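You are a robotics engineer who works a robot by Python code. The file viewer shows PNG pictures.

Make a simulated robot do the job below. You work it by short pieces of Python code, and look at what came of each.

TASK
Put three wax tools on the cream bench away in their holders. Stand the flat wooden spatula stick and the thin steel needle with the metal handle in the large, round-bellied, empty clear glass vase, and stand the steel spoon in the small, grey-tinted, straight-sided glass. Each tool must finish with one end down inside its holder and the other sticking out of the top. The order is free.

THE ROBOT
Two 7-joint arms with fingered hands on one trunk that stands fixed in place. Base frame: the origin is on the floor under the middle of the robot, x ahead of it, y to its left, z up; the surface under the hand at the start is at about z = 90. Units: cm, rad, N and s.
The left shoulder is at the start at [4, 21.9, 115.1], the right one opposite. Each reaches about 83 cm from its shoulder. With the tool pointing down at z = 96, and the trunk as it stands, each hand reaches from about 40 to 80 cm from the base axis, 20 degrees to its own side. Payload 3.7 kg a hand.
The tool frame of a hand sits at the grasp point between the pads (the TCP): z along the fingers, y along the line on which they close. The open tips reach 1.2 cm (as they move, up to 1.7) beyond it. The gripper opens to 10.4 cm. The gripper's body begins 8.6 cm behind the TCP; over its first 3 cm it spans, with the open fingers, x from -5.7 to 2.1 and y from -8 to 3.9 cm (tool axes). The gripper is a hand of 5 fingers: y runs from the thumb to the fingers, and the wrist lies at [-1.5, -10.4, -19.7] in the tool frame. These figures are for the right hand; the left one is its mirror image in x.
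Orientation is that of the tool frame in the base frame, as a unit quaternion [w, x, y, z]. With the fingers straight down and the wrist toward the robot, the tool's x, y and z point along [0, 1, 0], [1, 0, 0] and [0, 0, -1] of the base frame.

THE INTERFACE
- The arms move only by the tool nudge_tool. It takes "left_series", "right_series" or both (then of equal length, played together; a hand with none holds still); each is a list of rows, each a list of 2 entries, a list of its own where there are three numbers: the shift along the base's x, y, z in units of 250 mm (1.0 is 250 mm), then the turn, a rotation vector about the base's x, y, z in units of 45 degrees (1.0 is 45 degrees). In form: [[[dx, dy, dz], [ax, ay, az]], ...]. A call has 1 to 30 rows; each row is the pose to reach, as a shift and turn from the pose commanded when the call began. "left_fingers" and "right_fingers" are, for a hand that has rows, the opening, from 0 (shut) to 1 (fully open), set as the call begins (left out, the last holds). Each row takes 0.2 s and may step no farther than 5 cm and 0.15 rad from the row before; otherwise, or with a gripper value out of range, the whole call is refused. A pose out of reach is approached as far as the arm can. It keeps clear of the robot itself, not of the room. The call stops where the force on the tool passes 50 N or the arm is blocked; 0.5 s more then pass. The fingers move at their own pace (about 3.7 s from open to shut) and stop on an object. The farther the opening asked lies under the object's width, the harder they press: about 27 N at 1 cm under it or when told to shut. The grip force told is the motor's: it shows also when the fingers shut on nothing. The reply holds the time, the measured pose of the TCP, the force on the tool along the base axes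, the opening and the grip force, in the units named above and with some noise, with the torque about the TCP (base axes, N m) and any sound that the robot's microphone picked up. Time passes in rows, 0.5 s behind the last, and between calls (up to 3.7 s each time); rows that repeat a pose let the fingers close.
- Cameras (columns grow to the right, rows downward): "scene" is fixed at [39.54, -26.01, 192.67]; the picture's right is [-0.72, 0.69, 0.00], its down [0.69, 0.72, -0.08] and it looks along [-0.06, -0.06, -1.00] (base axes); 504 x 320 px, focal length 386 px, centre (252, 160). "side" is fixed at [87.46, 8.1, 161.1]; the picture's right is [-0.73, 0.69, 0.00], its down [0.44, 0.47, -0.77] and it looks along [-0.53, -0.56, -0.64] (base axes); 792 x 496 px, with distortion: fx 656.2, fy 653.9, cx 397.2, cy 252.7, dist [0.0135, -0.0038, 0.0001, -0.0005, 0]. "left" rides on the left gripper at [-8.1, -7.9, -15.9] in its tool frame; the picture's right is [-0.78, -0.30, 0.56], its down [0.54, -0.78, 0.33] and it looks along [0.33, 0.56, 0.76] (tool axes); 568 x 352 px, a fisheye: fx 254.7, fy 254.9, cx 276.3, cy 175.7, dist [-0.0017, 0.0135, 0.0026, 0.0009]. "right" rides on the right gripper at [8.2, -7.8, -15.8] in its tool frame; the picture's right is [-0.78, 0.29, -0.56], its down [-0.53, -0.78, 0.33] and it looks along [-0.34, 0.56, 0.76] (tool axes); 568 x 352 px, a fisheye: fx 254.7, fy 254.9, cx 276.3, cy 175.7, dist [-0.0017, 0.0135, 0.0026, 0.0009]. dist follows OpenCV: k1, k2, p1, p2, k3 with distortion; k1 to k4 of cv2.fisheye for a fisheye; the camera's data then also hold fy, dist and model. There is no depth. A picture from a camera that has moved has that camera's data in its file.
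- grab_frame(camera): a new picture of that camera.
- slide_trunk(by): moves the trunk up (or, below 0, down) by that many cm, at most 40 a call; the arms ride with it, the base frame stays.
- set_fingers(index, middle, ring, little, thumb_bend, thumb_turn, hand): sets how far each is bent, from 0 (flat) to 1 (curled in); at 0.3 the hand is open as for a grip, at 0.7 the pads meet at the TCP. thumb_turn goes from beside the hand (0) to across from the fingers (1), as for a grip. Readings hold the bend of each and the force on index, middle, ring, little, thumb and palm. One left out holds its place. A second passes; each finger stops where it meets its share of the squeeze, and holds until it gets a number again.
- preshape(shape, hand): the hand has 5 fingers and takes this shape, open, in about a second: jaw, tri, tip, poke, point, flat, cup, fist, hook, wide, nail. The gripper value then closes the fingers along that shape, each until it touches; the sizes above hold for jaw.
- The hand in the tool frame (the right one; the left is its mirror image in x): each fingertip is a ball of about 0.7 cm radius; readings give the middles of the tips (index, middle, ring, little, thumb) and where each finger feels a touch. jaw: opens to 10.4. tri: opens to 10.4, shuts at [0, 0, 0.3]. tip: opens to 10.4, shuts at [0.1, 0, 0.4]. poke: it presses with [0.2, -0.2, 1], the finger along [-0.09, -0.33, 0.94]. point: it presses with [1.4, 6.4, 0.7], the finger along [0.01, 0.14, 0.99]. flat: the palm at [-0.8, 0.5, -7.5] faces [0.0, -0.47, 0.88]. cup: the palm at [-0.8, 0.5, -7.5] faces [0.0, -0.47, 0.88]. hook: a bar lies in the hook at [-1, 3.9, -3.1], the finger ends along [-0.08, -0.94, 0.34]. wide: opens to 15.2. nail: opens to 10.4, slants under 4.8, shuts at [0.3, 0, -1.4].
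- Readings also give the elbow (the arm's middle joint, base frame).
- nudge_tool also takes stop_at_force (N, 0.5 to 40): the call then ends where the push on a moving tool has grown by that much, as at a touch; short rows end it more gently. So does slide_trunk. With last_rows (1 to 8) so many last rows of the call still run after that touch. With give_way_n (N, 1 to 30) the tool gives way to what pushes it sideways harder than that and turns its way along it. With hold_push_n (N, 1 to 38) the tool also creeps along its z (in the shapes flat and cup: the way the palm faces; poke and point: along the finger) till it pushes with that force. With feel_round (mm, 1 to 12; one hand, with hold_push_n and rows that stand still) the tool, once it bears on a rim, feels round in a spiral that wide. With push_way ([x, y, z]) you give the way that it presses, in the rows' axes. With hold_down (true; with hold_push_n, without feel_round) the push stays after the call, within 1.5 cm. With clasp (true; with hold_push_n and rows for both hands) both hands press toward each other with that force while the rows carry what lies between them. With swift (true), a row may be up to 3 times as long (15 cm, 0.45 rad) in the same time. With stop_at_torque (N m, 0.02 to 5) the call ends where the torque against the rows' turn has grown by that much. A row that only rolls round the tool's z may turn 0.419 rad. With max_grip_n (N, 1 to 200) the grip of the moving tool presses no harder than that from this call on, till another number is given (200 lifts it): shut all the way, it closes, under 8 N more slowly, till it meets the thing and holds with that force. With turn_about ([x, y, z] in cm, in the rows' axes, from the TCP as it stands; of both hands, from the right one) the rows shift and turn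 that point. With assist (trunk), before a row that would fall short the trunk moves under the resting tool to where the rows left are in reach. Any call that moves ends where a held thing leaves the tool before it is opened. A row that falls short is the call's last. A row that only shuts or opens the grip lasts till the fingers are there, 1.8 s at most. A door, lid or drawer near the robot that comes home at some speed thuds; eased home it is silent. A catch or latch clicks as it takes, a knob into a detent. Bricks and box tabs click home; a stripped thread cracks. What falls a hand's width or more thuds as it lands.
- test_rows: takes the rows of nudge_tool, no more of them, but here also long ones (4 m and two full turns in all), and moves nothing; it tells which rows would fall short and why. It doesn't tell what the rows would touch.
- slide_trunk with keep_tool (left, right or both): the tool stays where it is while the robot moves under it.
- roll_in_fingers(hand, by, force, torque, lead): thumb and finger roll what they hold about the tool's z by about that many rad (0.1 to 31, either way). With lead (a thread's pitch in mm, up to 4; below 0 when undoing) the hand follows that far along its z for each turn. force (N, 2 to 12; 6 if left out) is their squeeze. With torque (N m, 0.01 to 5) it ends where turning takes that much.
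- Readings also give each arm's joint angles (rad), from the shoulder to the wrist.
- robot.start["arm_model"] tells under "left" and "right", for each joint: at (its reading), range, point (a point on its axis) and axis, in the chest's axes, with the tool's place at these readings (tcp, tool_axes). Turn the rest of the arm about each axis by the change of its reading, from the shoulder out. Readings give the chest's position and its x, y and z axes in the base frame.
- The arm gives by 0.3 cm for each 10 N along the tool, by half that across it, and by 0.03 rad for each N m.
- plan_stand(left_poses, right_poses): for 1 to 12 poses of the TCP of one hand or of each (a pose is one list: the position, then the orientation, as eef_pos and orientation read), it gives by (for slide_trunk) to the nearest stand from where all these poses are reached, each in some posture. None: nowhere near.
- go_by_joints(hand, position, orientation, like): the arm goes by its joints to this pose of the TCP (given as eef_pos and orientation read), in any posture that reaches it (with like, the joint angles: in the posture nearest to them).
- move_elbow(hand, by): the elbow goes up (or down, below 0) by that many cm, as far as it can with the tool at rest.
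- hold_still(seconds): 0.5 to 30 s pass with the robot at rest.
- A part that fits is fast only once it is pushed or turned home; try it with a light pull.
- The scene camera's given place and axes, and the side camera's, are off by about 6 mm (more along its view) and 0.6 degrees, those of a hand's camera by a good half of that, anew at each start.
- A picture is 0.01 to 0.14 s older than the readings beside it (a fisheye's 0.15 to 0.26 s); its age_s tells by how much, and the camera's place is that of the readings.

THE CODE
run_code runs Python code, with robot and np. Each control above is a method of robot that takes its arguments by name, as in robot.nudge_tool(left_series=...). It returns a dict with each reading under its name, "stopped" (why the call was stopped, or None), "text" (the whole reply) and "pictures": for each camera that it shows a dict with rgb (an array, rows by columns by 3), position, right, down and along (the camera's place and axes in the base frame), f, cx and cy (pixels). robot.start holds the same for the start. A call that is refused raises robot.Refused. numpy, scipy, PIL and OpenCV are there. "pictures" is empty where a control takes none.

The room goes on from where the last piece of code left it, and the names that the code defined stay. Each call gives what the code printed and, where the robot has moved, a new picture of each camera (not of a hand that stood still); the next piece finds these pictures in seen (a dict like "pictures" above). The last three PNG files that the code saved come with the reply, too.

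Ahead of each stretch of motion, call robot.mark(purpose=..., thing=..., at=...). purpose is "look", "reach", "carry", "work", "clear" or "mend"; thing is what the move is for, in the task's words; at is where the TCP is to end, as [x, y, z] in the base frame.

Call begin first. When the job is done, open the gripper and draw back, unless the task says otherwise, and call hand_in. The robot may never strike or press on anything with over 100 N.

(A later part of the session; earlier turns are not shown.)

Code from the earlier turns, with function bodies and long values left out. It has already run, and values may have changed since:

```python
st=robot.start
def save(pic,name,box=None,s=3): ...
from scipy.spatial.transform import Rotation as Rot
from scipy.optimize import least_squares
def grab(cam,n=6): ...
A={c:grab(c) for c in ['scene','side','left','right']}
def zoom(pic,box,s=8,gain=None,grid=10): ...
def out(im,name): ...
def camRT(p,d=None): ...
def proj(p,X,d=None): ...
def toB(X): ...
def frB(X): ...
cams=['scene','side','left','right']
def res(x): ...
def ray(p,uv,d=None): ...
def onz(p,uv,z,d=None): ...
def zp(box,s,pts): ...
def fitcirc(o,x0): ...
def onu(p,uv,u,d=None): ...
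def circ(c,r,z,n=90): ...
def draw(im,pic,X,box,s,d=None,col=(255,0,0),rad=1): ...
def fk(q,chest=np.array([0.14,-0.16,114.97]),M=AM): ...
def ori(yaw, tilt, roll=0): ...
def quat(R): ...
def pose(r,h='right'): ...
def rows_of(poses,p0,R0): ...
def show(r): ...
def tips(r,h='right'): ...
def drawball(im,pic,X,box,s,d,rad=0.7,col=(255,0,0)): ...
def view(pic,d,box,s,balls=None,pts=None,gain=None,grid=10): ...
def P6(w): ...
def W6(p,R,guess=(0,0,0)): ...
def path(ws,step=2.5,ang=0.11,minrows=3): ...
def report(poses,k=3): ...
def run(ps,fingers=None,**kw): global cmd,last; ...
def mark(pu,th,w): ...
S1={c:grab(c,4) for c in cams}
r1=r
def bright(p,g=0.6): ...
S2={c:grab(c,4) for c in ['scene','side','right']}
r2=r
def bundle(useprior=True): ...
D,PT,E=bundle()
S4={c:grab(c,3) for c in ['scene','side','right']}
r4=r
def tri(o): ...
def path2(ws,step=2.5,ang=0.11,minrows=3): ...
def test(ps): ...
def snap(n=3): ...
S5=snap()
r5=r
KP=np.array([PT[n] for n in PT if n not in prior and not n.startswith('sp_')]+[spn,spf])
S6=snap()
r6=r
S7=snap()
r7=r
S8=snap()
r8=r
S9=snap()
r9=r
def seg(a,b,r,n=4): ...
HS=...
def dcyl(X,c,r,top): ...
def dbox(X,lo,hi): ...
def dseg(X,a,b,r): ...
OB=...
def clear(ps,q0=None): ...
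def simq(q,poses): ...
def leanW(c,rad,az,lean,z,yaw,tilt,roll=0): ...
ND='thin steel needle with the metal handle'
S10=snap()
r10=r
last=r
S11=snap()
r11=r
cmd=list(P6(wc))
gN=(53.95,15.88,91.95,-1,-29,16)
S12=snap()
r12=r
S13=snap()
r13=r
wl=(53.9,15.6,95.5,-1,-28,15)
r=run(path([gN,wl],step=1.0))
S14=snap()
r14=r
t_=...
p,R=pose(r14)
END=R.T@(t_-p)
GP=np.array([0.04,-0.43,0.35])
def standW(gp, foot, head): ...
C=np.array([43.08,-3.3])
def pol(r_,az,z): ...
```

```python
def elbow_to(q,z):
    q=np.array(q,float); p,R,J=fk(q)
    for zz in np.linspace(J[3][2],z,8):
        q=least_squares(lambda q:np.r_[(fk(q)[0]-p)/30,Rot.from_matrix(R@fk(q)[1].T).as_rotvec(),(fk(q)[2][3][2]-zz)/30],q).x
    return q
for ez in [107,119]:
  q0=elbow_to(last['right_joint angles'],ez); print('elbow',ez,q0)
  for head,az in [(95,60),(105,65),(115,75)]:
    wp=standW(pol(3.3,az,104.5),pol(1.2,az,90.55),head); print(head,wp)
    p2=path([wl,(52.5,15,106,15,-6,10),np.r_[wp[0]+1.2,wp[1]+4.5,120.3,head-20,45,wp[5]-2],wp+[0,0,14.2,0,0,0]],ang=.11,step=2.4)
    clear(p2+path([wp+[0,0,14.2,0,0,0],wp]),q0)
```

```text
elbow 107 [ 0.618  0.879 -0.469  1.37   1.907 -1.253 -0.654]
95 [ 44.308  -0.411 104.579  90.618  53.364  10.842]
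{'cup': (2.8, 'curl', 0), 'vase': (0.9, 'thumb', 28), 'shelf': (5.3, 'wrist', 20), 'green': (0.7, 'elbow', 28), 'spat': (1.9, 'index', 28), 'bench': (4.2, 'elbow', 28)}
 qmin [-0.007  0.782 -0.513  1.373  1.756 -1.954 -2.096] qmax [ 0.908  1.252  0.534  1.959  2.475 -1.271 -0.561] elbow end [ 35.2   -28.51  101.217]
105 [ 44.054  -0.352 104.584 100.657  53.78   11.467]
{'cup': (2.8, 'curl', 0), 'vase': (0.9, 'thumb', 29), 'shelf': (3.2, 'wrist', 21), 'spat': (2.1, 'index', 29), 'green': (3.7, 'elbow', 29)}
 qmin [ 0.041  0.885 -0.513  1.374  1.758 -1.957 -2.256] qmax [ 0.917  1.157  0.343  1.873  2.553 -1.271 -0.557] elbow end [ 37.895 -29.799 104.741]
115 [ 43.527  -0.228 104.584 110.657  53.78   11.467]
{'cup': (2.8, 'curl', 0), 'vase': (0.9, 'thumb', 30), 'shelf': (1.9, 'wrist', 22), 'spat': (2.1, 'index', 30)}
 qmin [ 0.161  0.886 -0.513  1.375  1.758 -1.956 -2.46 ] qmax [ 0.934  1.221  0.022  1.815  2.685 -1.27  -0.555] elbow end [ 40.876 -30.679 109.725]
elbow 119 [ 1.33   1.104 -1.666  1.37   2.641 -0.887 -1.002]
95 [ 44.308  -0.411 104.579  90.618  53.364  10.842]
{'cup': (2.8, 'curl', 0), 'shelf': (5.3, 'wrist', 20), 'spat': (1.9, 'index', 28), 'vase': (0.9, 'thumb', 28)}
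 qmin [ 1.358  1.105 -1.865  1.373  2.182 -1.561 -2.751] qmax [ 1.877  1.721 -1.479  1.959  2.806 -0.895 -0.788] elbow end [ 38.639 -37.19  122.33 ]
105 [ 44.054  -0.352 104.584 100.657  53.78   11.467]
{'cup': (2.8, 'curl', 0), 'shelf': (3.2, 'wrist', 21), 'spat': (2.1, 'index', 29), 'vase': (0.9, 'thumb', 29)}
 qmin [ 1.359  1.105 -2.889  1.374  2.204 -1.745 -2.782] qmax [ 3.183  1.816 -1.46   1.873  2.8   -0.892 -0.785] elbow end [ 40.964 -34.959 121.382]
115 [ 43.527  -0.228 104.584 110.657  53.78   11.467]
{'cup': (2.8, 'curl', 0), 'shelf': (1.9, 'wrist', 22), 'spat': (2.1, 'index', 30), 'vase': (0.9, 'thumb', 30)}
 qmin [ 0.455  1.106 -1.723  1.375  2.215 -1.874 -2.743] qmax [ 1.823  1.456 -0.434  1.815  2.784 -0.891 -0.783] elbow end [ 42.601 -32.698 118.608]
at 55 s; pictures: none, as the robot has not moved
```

```python
head,az=105,68
wp=standW(pol(3.3,az,104.5),pol(1.2,az,90.55),head); wa=wp+[-0.5,0,13.8,0,0,0]
p2=path([wl,(52.5,15.3,106.5,15,-6,10),np.r_[wp[0]+1.0,wp[1]+5,120.3,head-21,45,wp[5]-2],wa],ang=.10,step=2.2)
print(len(p2)); clear(p2)
print('needle',min((min(OB[o](toB(p+R@END)) for o in ['vase','spat']),i) for i,(p,R) in enumerate(p2[:-4])))
mark('carry',ND,wp)
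r=run(p2)
S15=snap(); S15['left']=grab('left',3); r15=r; p,R=pose(r); XX=np.array([p+R@GP,p+R@END]); print(toB(XX),toB(r['right_elbow']))
out(view(bright(S15['right']),D['right'],(50,120,320,290),5,tips(r)[[0,4]],XX),'a.png')
out(np.hstack([view(S15['scene'],D['scene'],(225,100,305,180),9,tips(r)[[0,4]],XX),view(S15['side'],D['side'],(450,140,570,284),5,tips(r)[[0,4]],XX)]),'c.png')
```

```text
24
{'cup': (2.8, 'curl', 0), 'vase': (4.2, 'fore', 0), 'shelf': (4.0, 'wrist', 23)}
 qmin [ 0.373  0.893 -0.533  1.371  1.762 -1.915 -1.898] qmax [ 0.95   1.17   0.293  1.888  2.554 -1.261 -0.552] elbow end [ 42.726 -28.5   110.313]
needle (np.float64(3.201671643576005), 14)
W [ 43.402  -0.417 118.395 100.697  53.992  11.386] target [ 43.396  -0.283 118.381 100.633  53.524  11.096]
stopped None B [ 43.504  -0.699 118.63 ] z [-0.264  0.773 -0.576] y [-0.963 -0.182  0.197]
time_s: 60.2
right_eef_pos: [30.93, -30.6, 118.63]
right_orientation: [0.355, -0.383, 0.801, 0.293]
right_force: [0.1, 0.3, -0.1]
right_ft_torque: [0.02, -0.01, 0.04]
right_opening: 0.01
right_grasp_force: 6.0
right_shape: tip
right_bend: [0.67, 1.0, 1.0, 1.0, 0.67, 1.0]
right_finger forces: [7.6, 0.0, 0.0, 0.0, 7.6, 0.0]
right_fingertips: [[0.23, 0.4, 0.41], [-0.84, -0.26, -5.94], [-2.5, -0.54, -6.47], [-3.75, -0.49, -7.08], [0.06, -1.18, 0.35]]
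right_touch: [[0.01, 0.04, 0.4], -, -, -, [0.08, -0.62, 0.29]]
right_joint angles: [0.374, 1.066, 0.305, 1.808, 2.552, -1.915, -1.88]
right_elbow: [11.18, -49.87, 109.88]
right joints allow a turn about the tool's z of: [2.793, -1.222]
trunk travel left (down, up): [-46.8, 0.3]
chest position: [0.13, -0.33, 123.06]
[[ 43.823  -0.374 118.312]
 [ 42.956  -2.203 104.512]] [ 42.573 -28.277 109.88 ]
at 60 s; pictures: scene, right, side, a.png, c.png
```

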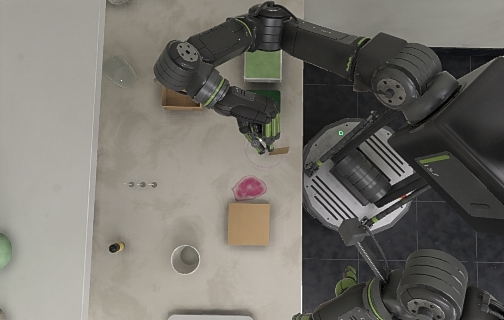

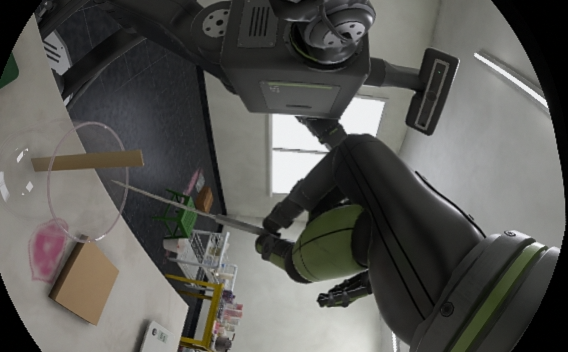

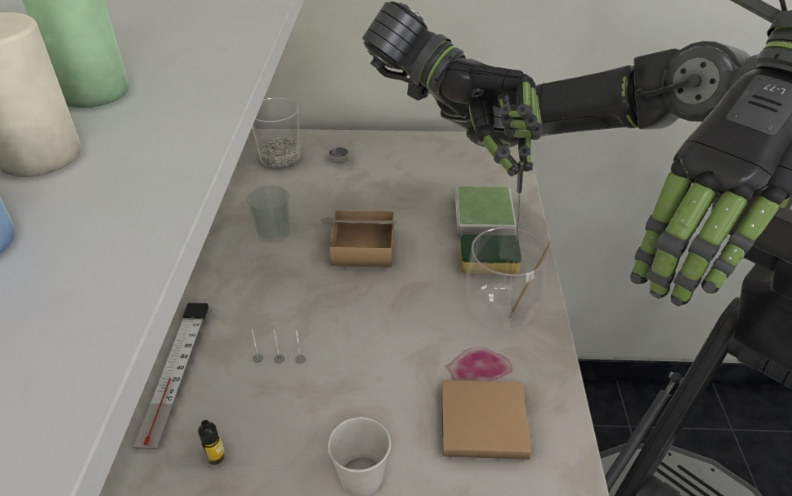

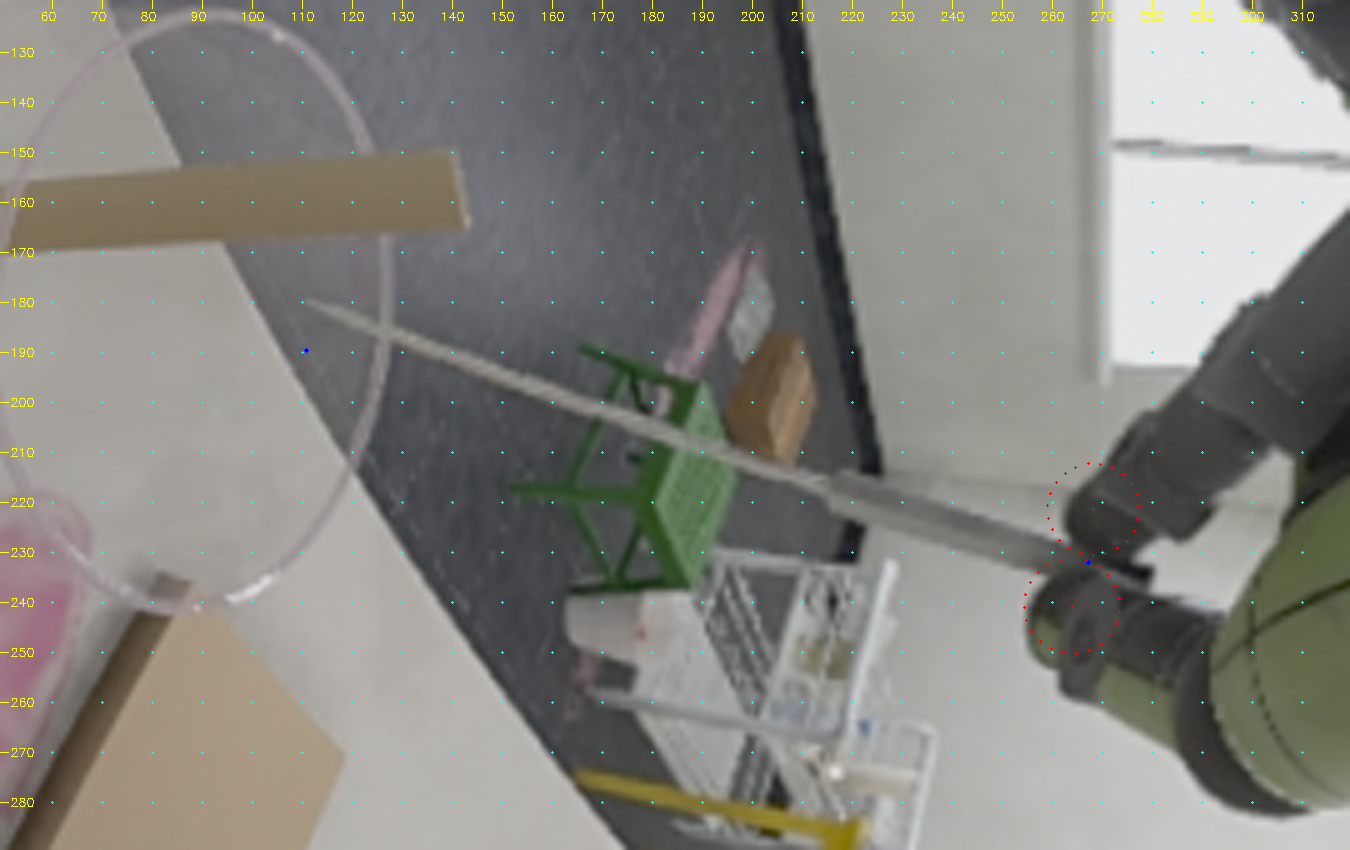

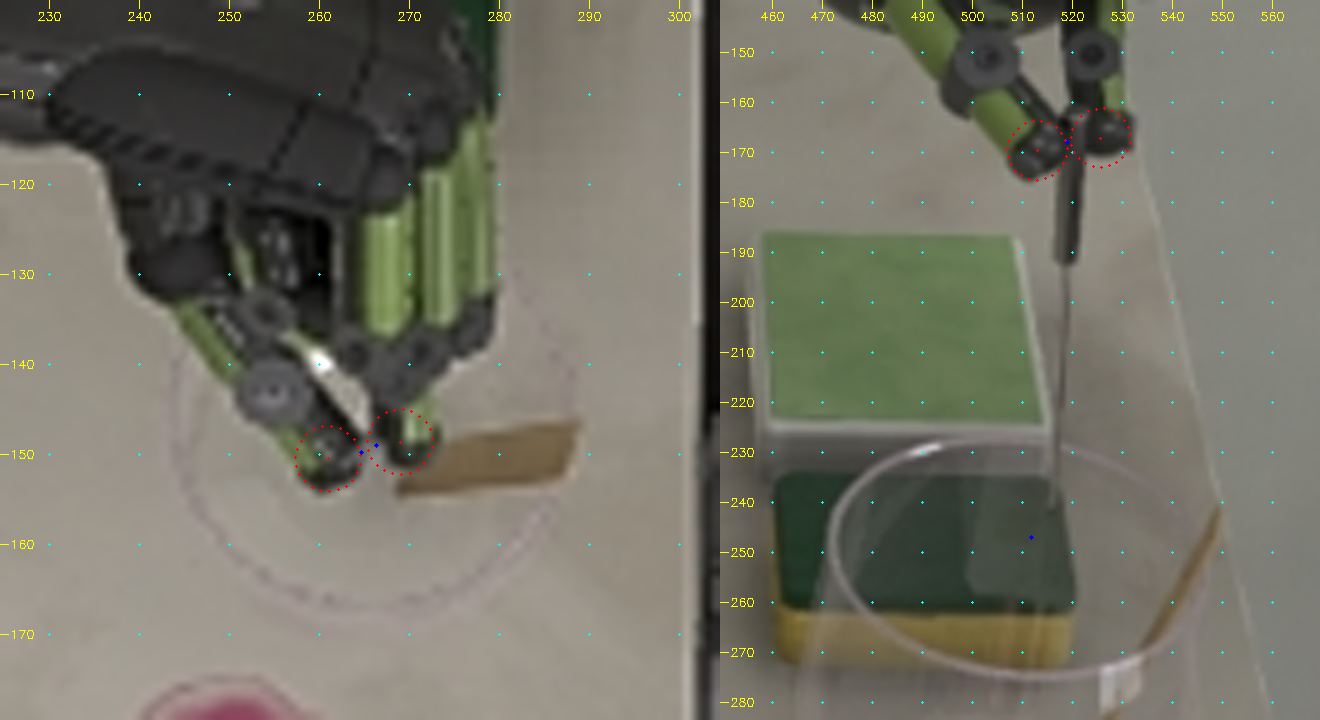

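```python
prs=[(st,A),(r1,S1),(r2,S2),(r4,S4),(r5,S5),(r6,S6),(r7,S7),(r8,S8),(r9,S9),(r10,S10),(r11,S11),(r12,S12),(r13,S13),(r14,S14),(r15,S15)]
CT=dict(A['right']); CT['position']=np.mean([pose(a)[1].T@(b['right']['position']-pose(a)[0]) for a,b in prs],0)
for k in ['right','down','along']: CT[k]=np.mean([pose(a)[1].T@b['right'][k] for a,b in prs],0)
def endfit(uv,L,x0,extra=[]):
    p,R=pose(last)
    f=lambda X:np.concatenate([(proj(CT,X,D['right'])[0]-uv)/1.0,[(np.linalg.norm(X-GP)-L)/.08]]+[(proj(pic,p+R@X,d)[0]-u)/s_ for pic,u,d,s_ in extra])
    s=least_squares(f,x0); print('END',s.x,np.round(s.fun,1),toB(p+R@s.x)); return s.x
END=endfit((110.5,179.7),13.95,END,[(S15['side'],(516,244),D['side'],np.array([1,3]))])
wp=standW(pol(3.3,58,104.5),pol(1.3,48,90.55),107); print(wp)
w1=wp+[0,0,0.8,0,0,0]
ps=path([wa,wp+[0,0,9,0,0,0],w1],step=2.0); clear(ps+[P6(wp)])
```

```text
END [12.5   -1.346  6.655] [ 0.9 -0.2  0.6 -0.9 -0.3] [ 42.444  -2.899 104.616]
[ 44.41   -0.574 104.569 104.691  56.834   9.159]
{'shelf': (4.0, 'wrist', 0), 'spat': (2.6, 'index', 9), 'vase': (0.9, 'thumb', 9), 'green': (5.2, 'elbow', 9)}
 qmin [ 0.042  0.99   0.268  1.714  2.334 -1.955 -2.396] qmax [ 0.37   1.097  0.302  1.789  2.538 -1.938 -1.909] elbow end [ 38.549 -30.484 106.161]
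at 60 s; pictures: none, as the robot has not moved
```

```python
mark('carry',ND,wp)
r=run(ps)
print('elbow',toB(r['right_elbow']))
if not r['stopped'] and r['right_elbow'][2]>102.5:
    ps=[P6(wp+[0,0,dz,0,0,0]) for dz in np.arange(0.68,-0.55,-0.12)]
    r=run(ps,stop_at_force=1.2)
S16=snap(); S16['left']=grab('left',3); r16=r; p,R=pose(r); XX=np.array([p+R@GP,p+R@END]); print(toB(XX),toB(r['right_elbow']))
out(view(bright(S16['right']),D['right'],(70,120,340,320),5,tips(r)[[0,4]],XX),'a.png')
out(np.hstack([view(S16['scene'],D['scene'],(225,100,305,180),9,tips(r)[[0,4]],XX),view(S16['side'],D['side'],(450,215,570,335),6,tips(r)[[0,4]],XX)]),'c.png')
```

```text
W [ 44.484  -0.554 105.459 104.81   56.992   9.168] target [ 44.41   -0.574 105.369 104.691  56.834   9.159]
stopped None B [ 44.597  -0.843 105.68 ] z [-0.298  0.789 -0.538] y [-0.954 -0.252  0.159]
time_s: 62.3
right_eef_pos: [31.62, -31.46, 105.68]
right_orientation: [0.374, -0.412, 0.774, 0.302]
right_force: [0.0, 0.3, -1.0]
right_ft_torque: [0.0, 0.0, 0.04]
right_opening: 0.01
right_grasp_force: 6.3
right_shape: tip
right_bend: [0.67, 1.0, 1.0, 1.0, 0.67, 1.0]
right_finger forces: [7.4, 0.0, 0.0, 0.0, 7.5, 0.1]
right_fingertips: [[0.23, 0.4, 0.41], [-0.84, -0.26, -5.94], [-2.5, -0.54, -6.47], [-3.75, -0.49, -7.08], [0.06, -1.18, 0.35]]
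right_touch: [[0.13, -0.04, 0.34], -, -, -, [0.07, -0.59, 0.37]]
right_joint angles: [0.014, 1.07, 0.237, 1.73, 2.393, -1.892, -2.436]
right_elbow: [6.02, -50.26, 108.09]
right joints allow a turn about the tool's z of: [2.443, -0.698]
trunk travel left (down, up): [-46.8, 0.3]
chest position: [0.13, -0.33, 123.07]
elbow [ 39.117 -32.128 108.09 ]
cmd reset to measured
W [ 44.377  -0.615 104.679 104.737  57.022   9.029] target [ 44.41   -0.574 104.049 104.691  56.834   9.159]
stopped stopped in row 8 (right hand): the force on the tool changed by as much as was asked; the commanded pose now lies on the row's line, as far along as the tool got B [ 44.489  -0.904 104.9  ] z [-0.296  0.79  -0.538] y [-0.955 -0.251  0.157]
time_s: 64.4
right_eef_pos: [31.5, -31.43, 104.9]
right_orientation: [0.375, -0.412, 0.774, 0.301]
right_force: [1.2, 0.2, 1.0]
right_ft_torque: [0.0, -0.01, -0.01]
right_opening: 0.01
right_grasp_force: 6.0
right_shape: tip
right_bend: [0.67, 1.0, 1.0, 1.0, 0.67, 1.0]
right_finger forces: [7.9, 0.0, 0.0, 0.0, 7.9, 0.1]
right_fingertips: [[0.23, 0.4, 0.41], [-0.84, -0.26, -5.94], [-2.5, -0.54, -6.47], [-3.75, -0.49, -7.08], [0.05, -1.2, 0.38]]
right_touch: [[0.1, 0.02, 0.36], -, -, -, [-0.01, -0.57, 0.25]]
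right_joint angles: [0.005, 1.058, 0.234, 1.726, 2.375, -1.894, -2.449]
right_elbow: [6.0, -50.0, 108.16]
right joints allow a turn about the tool's z of: [2.443, -0.698]
trunk travel left (down, up): [-46.8, 0.3]
chest position: [0.11, -0.32, 123.07]
stopped in row 8 (right hand): the force on the tool changed by as much as was asked; the commanded pose now lies on the row's line, as far along as the tool got
[[ 44.797  -0.542 104.611]
 [ 43.944  -2.31   90.755]] [ 38.923 -31.954 108.16 ]
at 64 s; pictures: scene, right, side, a.png, c.png
```

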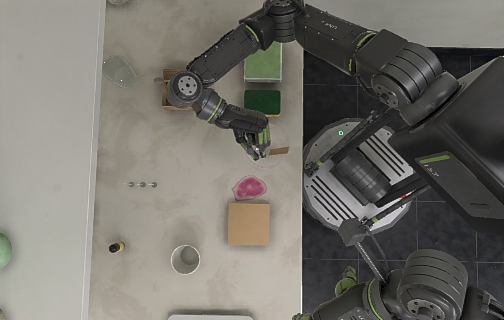

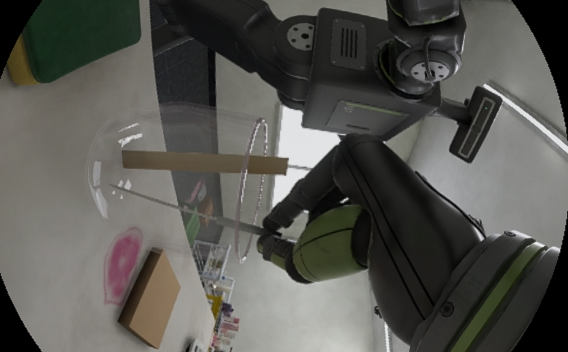

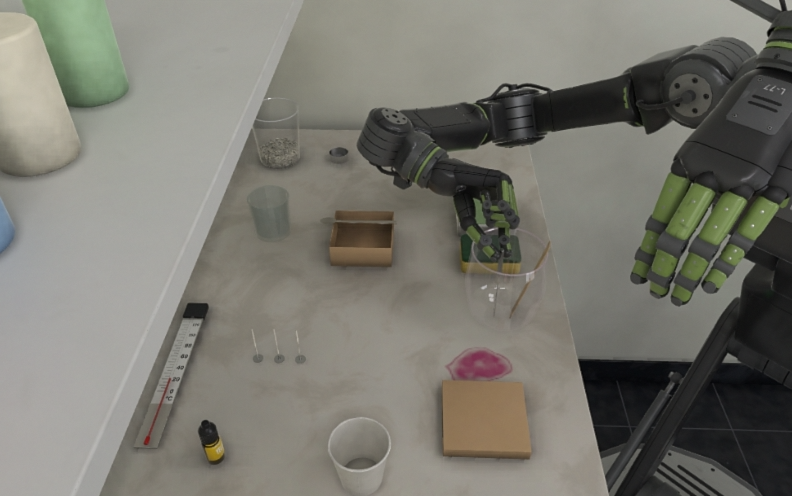

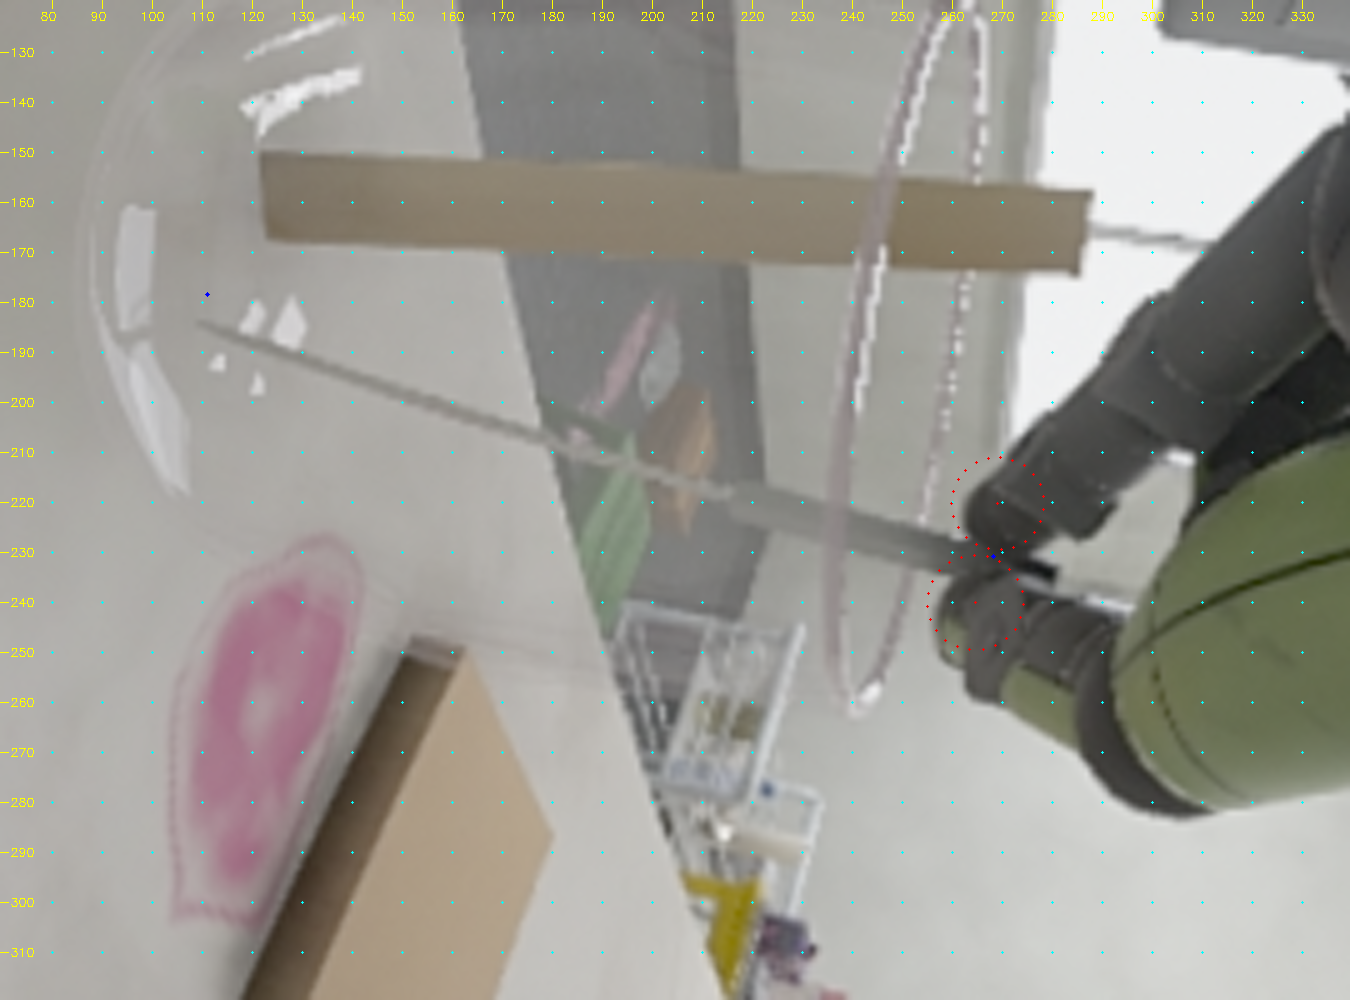

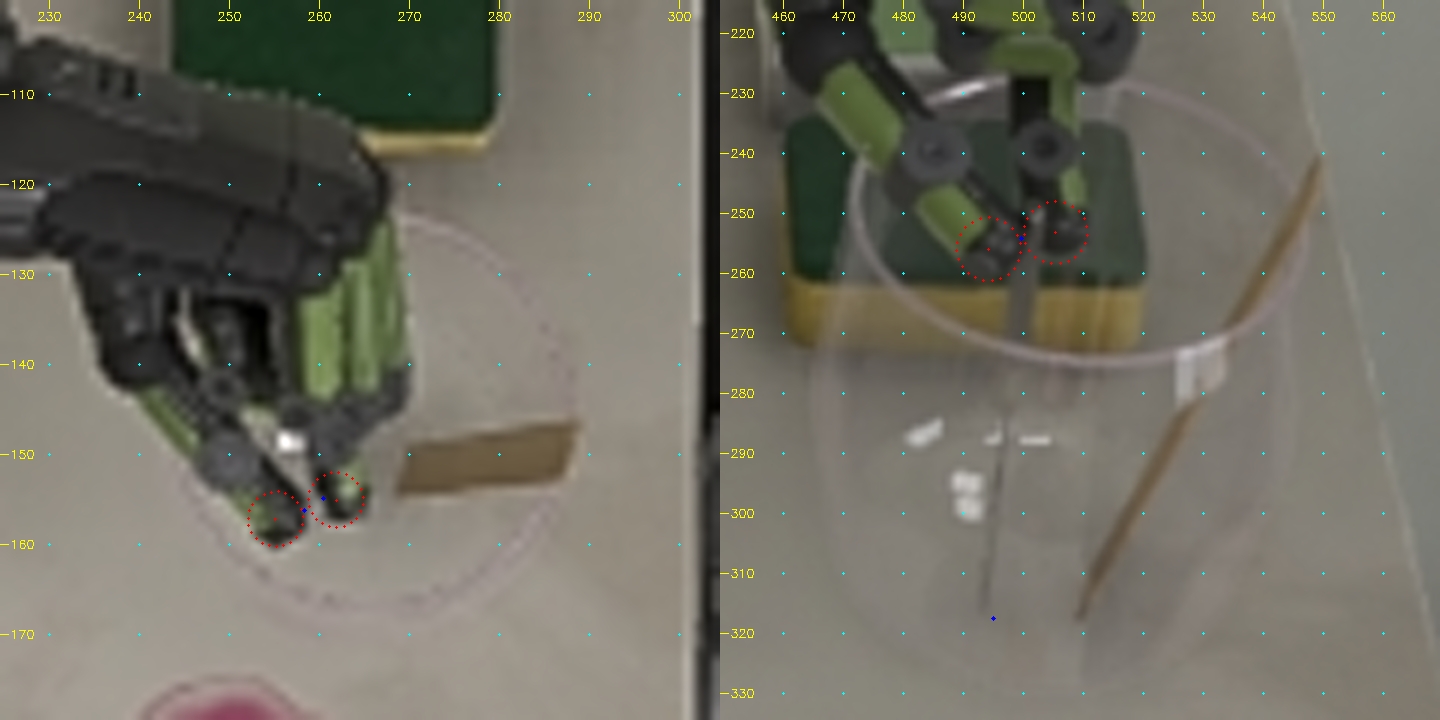

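```python
END=endfit((110,182),14.02,END,[(S16['side'],(494,317),D['side'],np.array([1,3]))])
OB['vase']=lambda X:np.hypot(np.hypot(X[0]-C[0],X[1]-C[1])-5.15,max(X[2]-103.0,0))-0.2
HS['tips']=[(np.array([0,1.5,.4]),.7),(np.array([0,-1.6,.3]),.7)]
wn=W6(*cmd,(105,57,9))
for az,head in [(65,104),(75,107),(85,107)]:
    wq=standW(pol(3.2,az,104.15),pol(-0.45,az,90.6),head); print(az,wq)
    clear(path([wn,wq]))
```

```text
END [12.485 -1.573  6.703] [ 0.1 -0.1 -0.  -0.2  0.4] [44.146 -2.207 90.706]
65 [ 44.015  -0.442 104.248 100.634  50.712  13.702]
{'vase': (0.6, 'tips', 2), 'spat': (2.1, 'index', 3)}
 qmin [ 0.001  1.065  0.196  1.721  2.377 -1.892 -2.434] qmax [ 0.003  1.096  0.231  1.735  2.385 -1.853 -2.333] elbow end [ 39.188 -32.052 108.869]
75 [ 43.491  -0.273 104.236 103.576  49.709  12.144]
{'vase': (0.7, 'tips', 3), 'spat': (1.6, 'index', 3)}
 qmin [ 0.01   1.067  0.144  1.723  2.371 -1.896 -2.436] qmax [ 0.055  1.104  0.223  1.749  2.375 -1.874 -2.342] elbow end [ 39.771 -31.595 109.143]
85 [ 42.938  -0.177 104.218 103.518  48.631   9.714]
{'vase': (0.8, 'tips', 3), 'spat': (1.0, 'index', 3)}
 qmin [ 0.005  1.068  0.173  1.732  2.345 -1.893 -2.436] qmax [ 0.026  1.113  0.229  1.801  2.371 -1.851 -2.337] elbow end [ 39.569 -31.983 109.357]
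at 64 s; pictures: none, as the robot has not moved
```

```python
az=72
wq=standW(pol(3.2,az,104.15),pol(-0.45,az+10,90.6),106)
mark('carry',ND,wq)
dz=lambda z:np.array([0,0,z,0,0,0])
ps=path([wn,wn*0.75+wq*0.25+dz(0.3),wq+dz(0.45)],step=0.3,ang=0.04)
r=run(ps)
r=run([P6(wq+dz(z)) for z in np.arange(0.34,-0.5,-0.11)],stop_at_force=1.2)
S17=snap(); r17=r; p,R=pose(r); XX=np.array([p+R@GP,p+R@END]); print(toB(XX),toB(r['right_elbow']))
XX=np.vstack([XX,frB([*C,90.55])])
out(view(bright(S17['right']),D['right'],(70,120,340,320),5,tips(r)[[0,4]],XX),'a.png')
out(np.hstack([view(S17['scene'],D['scene'],(225,100,305,180),9,tips(r)[[0,4]],XX),view(S17['side'],D['side'],(450,215,570,335),6,tips(r)[[0,4]],XX)]),'c.png')
```

```text
W [ 43.739  -0.243 104.586 102.629  49.812  12.538] target [ 43.652  -0.313 104.688 102.584  49.83   12.31 ]
stopped None B [ 43.854  -0.501 104.84 ] z [-0.304  0.715 -0.63 ] y [-0.953 -0.213  0.217]
time_s: 65.9
right_eef_pos: [31.32, -30.7, 104.84]
right_orientation: [0.316, -0.403, 0.808, 0.292]
right_force: [-0.3, 0.7, -0.4]
right_ft_torque: [0.0, 0.02, 0.01]
right_opening: 0.01
right_grasp_force: 5.9
right_shape: tip
right_bend: [0.67, 1.0, 1.0, 1.0, 0.69, 1.0]
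right_finger forces: [7.8, 0.1, 0.0, 0.0, 7.8, 0.0]
right_fingertips: [[0.23, 0.4, 0.41], [-0.84, -0.26, -5.94], [-2.5, -0.54, -6.47], [-3.75, -0.49, -7.08], [0.14, -1.17, 0.41]]
right_touch: [[0.08, 0.03, 0.39], -, -, -, [0.17, -0.6, 0.46]]
right_joint angles: [0.047, 1.105, 0.164, 1.761, 2.379, -1.861, -2.318]
right_elbow: [6.55, -50.53, 109.32]
right joints allow a turn about the tool's z of: [2.269, -0.873]
trunk travel left (down, up): [-46.8, 0.3]
chest position: [0.13, -0.33, 123.07]
cmd reset to measured
W [ 43.636  -0.106 104.226 102.615  49.901  12.483] target [ 43.652  -0.313 103.808 102.584  49.83   12.31 ]
stopped stopped in row 6 (right hand): the force on the tool changed by as much as was asked; the commanded pose now lies on the row's line, as far along as the tool got B [ 43.751  -0.365 104.48 ] z [-0.303  0.716 -0.629] y [-0.953 -0.213  0.216]
time_s: 67.5
right_eef_pos: [31.34, -30.53, 104.48]
right_orientation: [0.317, -0.403, 0.808, 0.292]
right_force: [0.8, 0.3, 1.5]
right_ft_torque: [0.0, 0.0, -0.01]
right_opening: 0.01
right_grasp_force: 5.8
right_shape: tip
right_bend: [0.67, 1.0, 1.0, 1.0, 0.69, 1.0]
right_finger forces: [7.8, 0.0, 0.1, 0.0, 7.8, 0.0]
right_fingertips: [[0.23, 0.4, 0.41], [-0.84, -0.26, -5.94], [-2.5, -0.54, -6.47], [-3.75, -0.49, -7.08], [-0.01, -1.16, 0.27]]
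right_touch: [[0.08, 0.03, 0.4], -, -, -, [0.09, -0.62, 0.43]]
right_joint angles: [0.04, 1.096, 0.164, 1.761, 2.37, -1.859, -2.325]
right_elbow: [6.29, -50.26, 109.11]
right joints allow a turn about the tool's z of: [2.269, -0.873]
trunk travel left (down, up): [-46.8, 0.3]
chest position: [0.12, -0.31, 123.07]
stopped in row 6 (right hand): the force on the tool changed by as much as was asked; the commanded pose now lies on the row's line, as far along as the tool got
[[ 44.054  -0.049 104.137]
 [ 42.961  -3.528  90.6  ]] [ 39.312 -31.941 109.11 ]
at 68 s; pictures: scene, right, side, a.png, c.png
```

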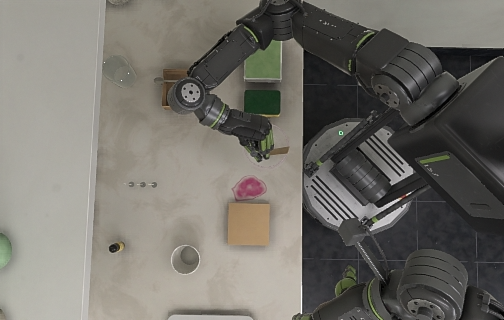

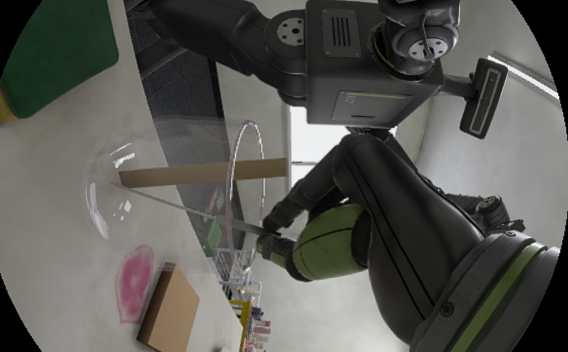

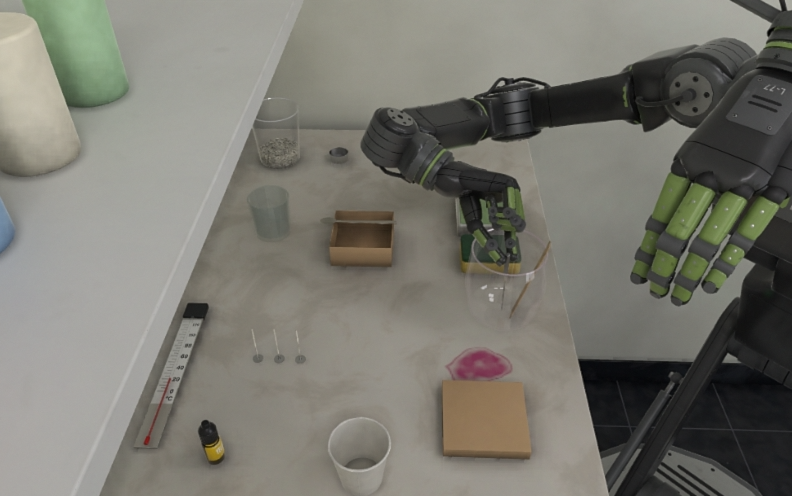

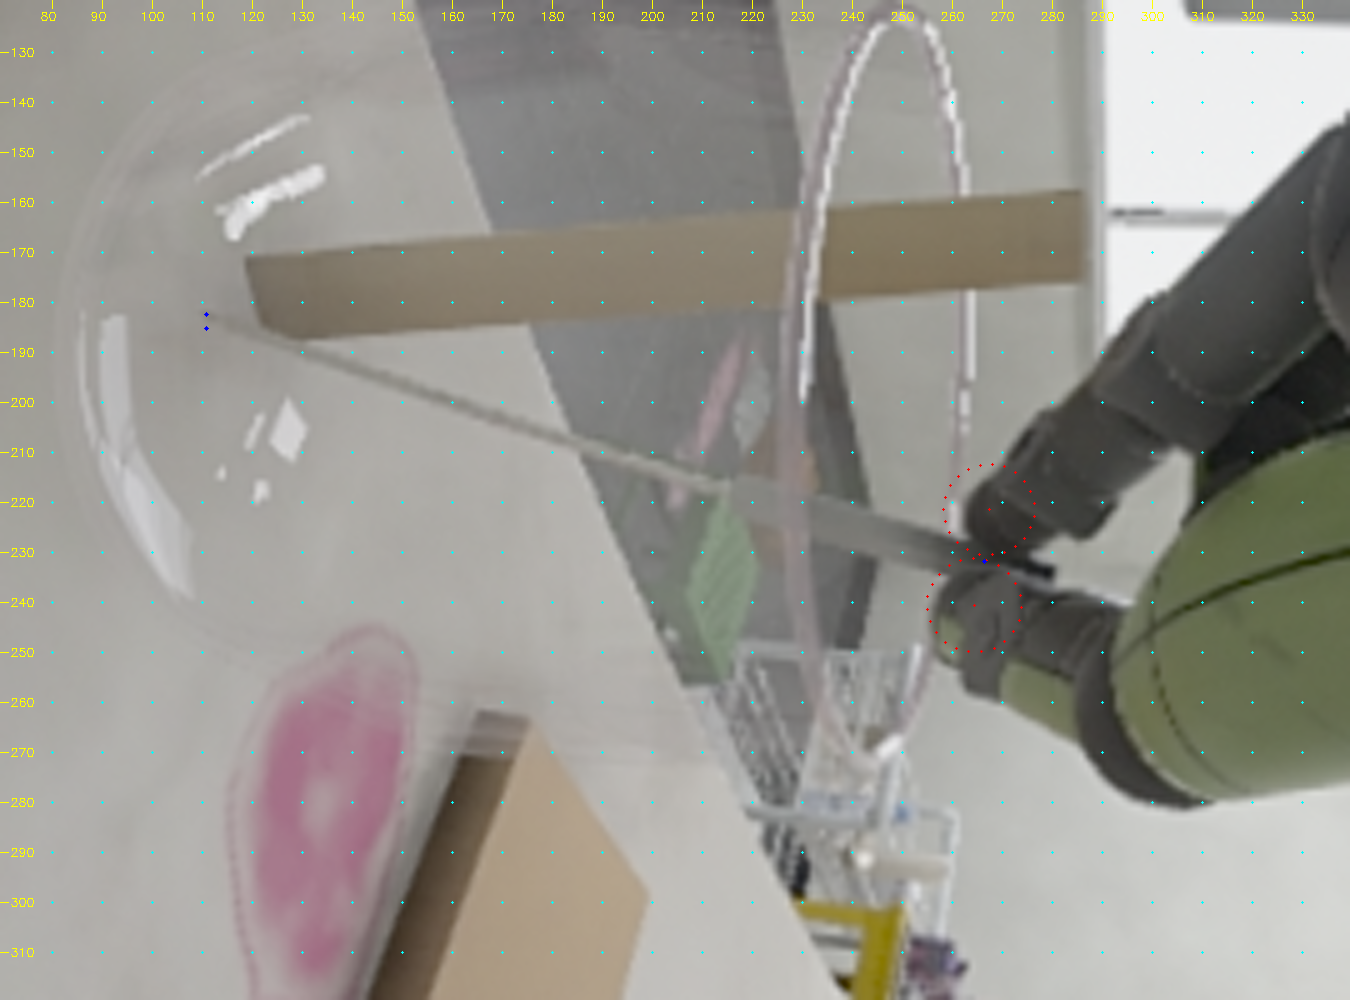

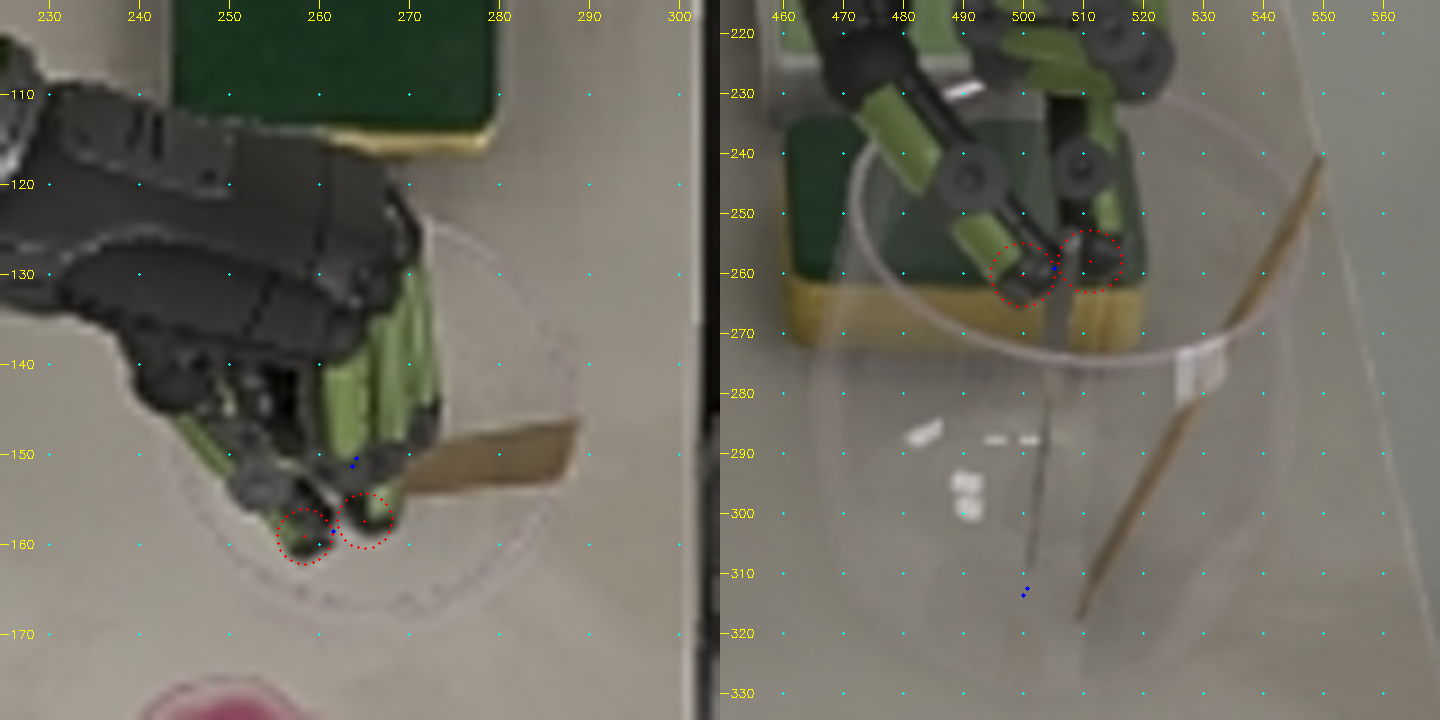

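```python
wn=W6(*cmd,(103,50,12))
we=wn+[0.8,-1.5,5.5,0,0,0]
mark('clear',ND,we)
ps=[P6(wn),P6(wn),P6(wn+dz(0.03)),P6(wn+dz(0.12))]+path([wn+dz(0.12),wn+[0.1,-0.4,2,0,0,0],we],step=1.5)
r=run(ps,1.9/10.4)
S18=snap(); S18['left']=grab('left',3); r18=r
out(view(bright(S18['right']),D['right'],(50,110,340,320),5,tips(r)[[0,4]]),'a.png')
out(np.hstack([view(S18['scene'],D['scene'],(225,100,305,180),9,tips(r)[[0,4]]),view(S18['side'],D['side'],(450,215,570,335),6,tips(r)[[0,4]])]),'c.png')
```

```text
W [ 44.468  -1.927 109.886 102.414  49.892  12.3  ] target [ 44.436  -1.606 109.726 102.615  49.901  12.483]
stopped None B [ 44.582  -2.186 110.14 ] z [-0.298  0.717 -0.629] y [-0.954 -0.21   0.213]
time_s: 70.8
right_eef_pos: [30.68, -32.42, 110.14]
right_orientation: [0.318, -0.402, 0.808, 0.29]
right_force: [-0.6, 0.1, -0.1]
right_ft_torque: [0.02, 0.03, 0.03]
right_opening: 1.85
right_grasp_force: 0.0
right_shape: tip
right_bend: [0.61, 0.93, 0.95, 0.96, 0.62, 1.0]
right_finger forces: [0.1, 0.1, 0.0, 0.0, 0.0, 0.1]
right_fingertips: [[0.08, 1.74, 0.44], [-0.81, -0.49, -4.72], [-2.52, -0.71, -5.47], [-3.77, -0.9, -6.19], [0.03, -1.74, 0.27]]
right_joint angles: [0.087, 1.171, 0.243, 1.751, 2.491, -1.909, -2.224]
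right_elbow: [7.03, -51.37, 111.46]
right joints allow a turn about the tool's z of: [5.061, -0.873]
trunk travel left (down, up): [-46.8, 0.3]
chest position: [0.12, -0.33, 123.07]
at 71 s; pictures: scene, right, side, a.png, c.png
```

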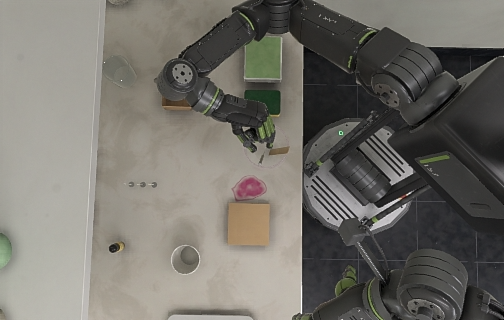

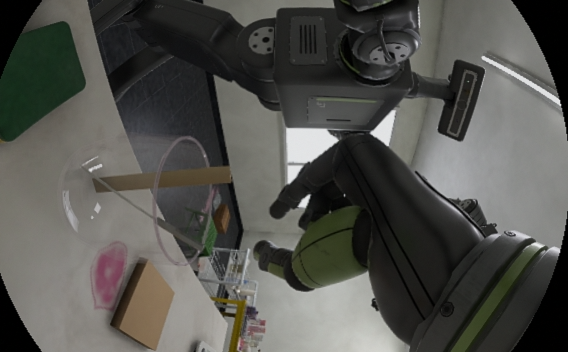

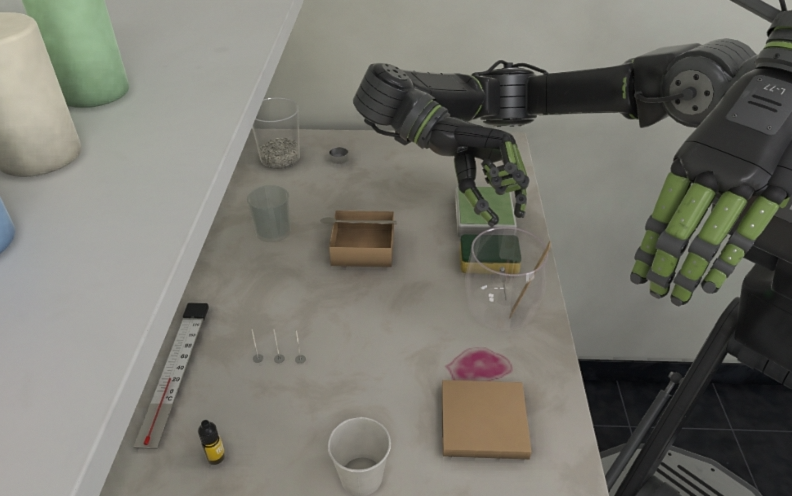

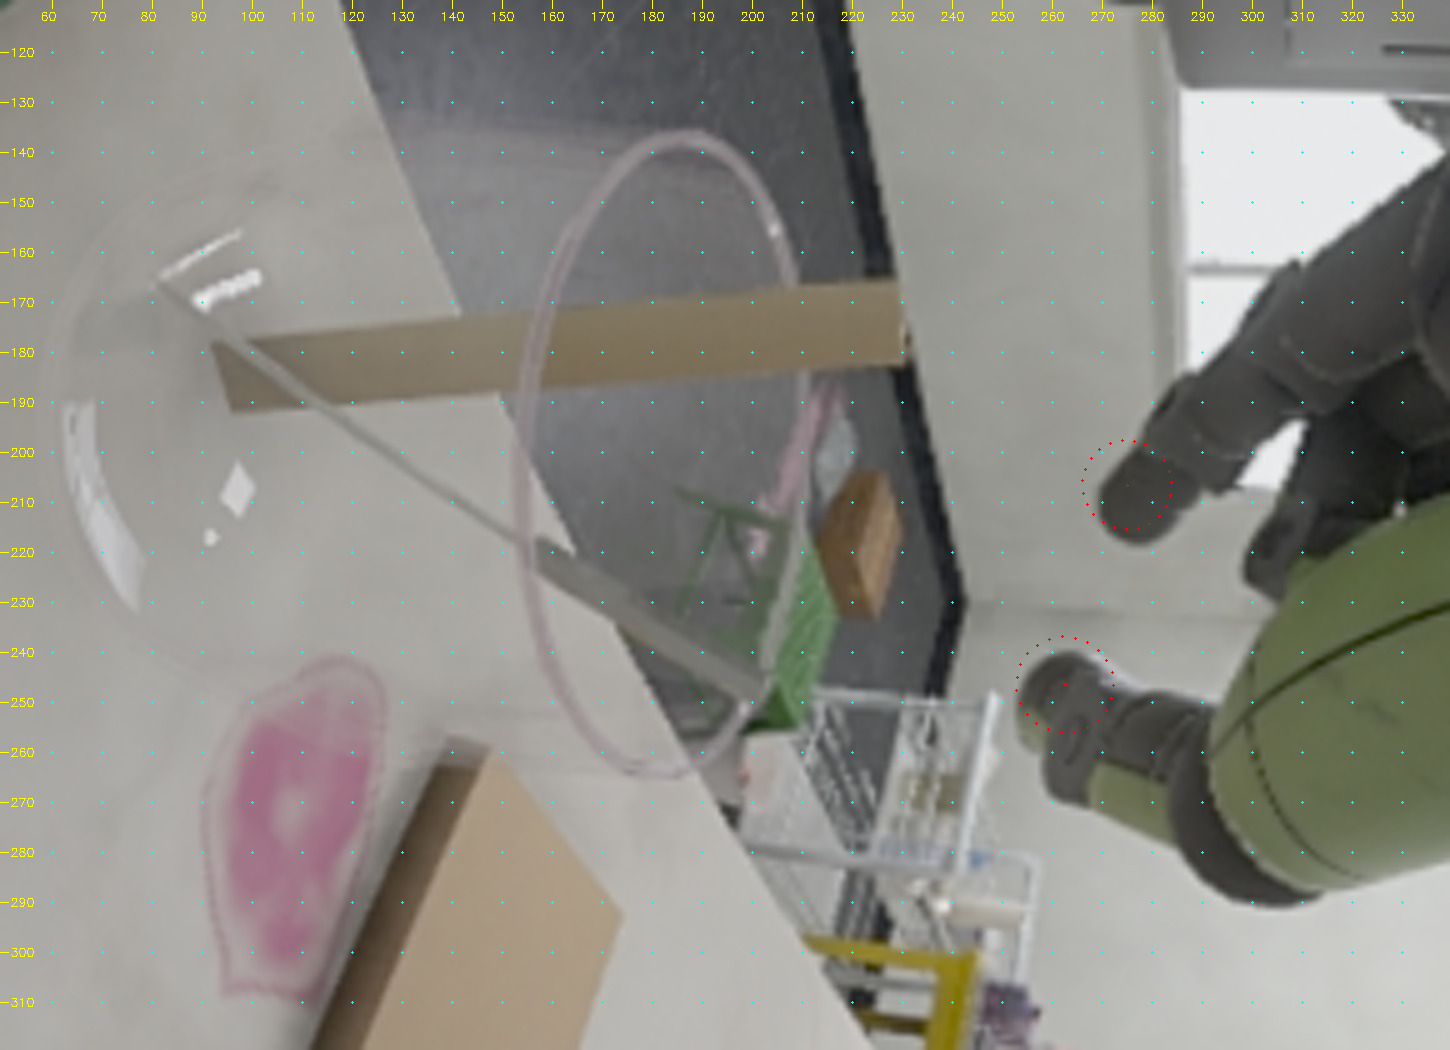

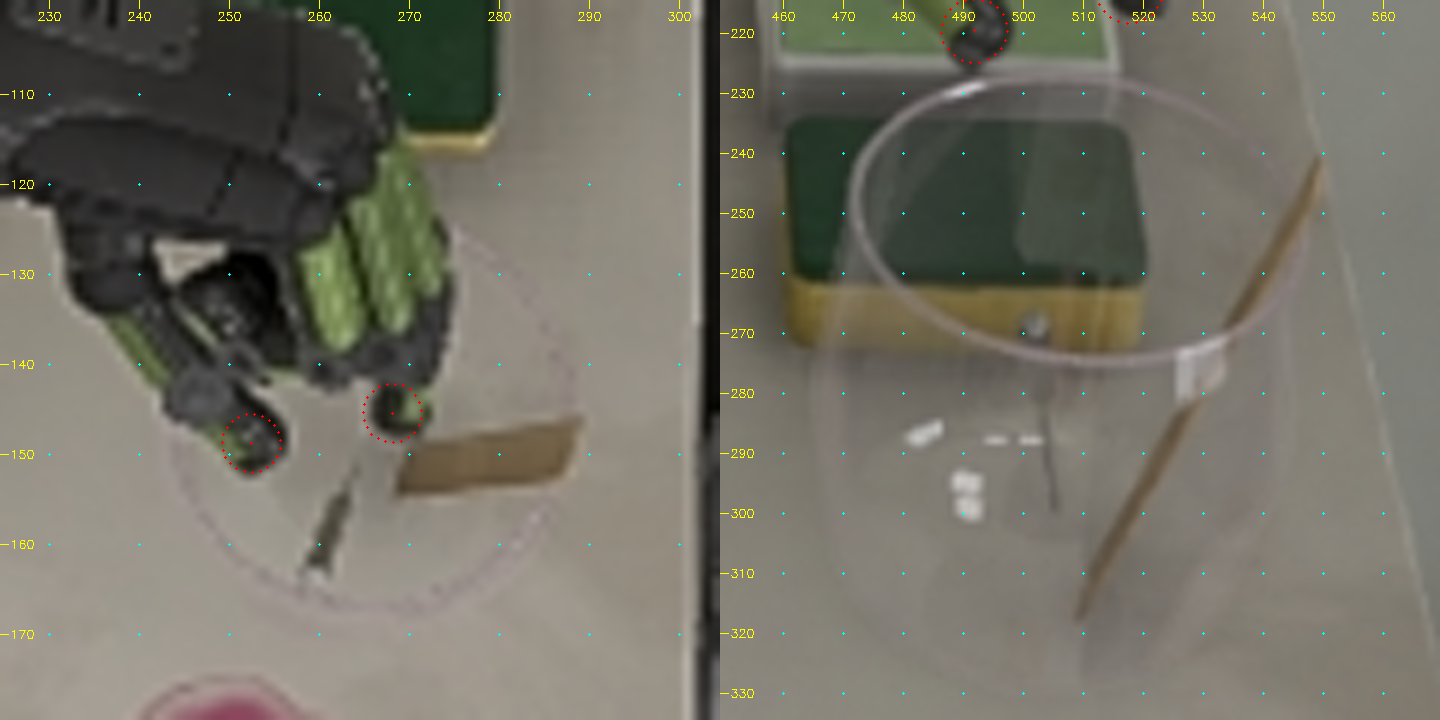

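```python
S18={c:grab(c,8) for c in cams}
out(view(S18['right'],D['right'],(165,220,235,280),16,gain=2.2),'a.png')
out(view(S18['left'],D['left'],(495,190,568,280),12,gain=2.5),'b.png')
out(np.hstack([view(S18['scene'],D['scene'],(245,130,290,175),16,gain=2.5),view(S18['side'],D['side'],(480,255,540,315),12,gain=2.5)]),'c.png')
```

```text
at 71 s; pictures: a.png, b.png, c.png
```

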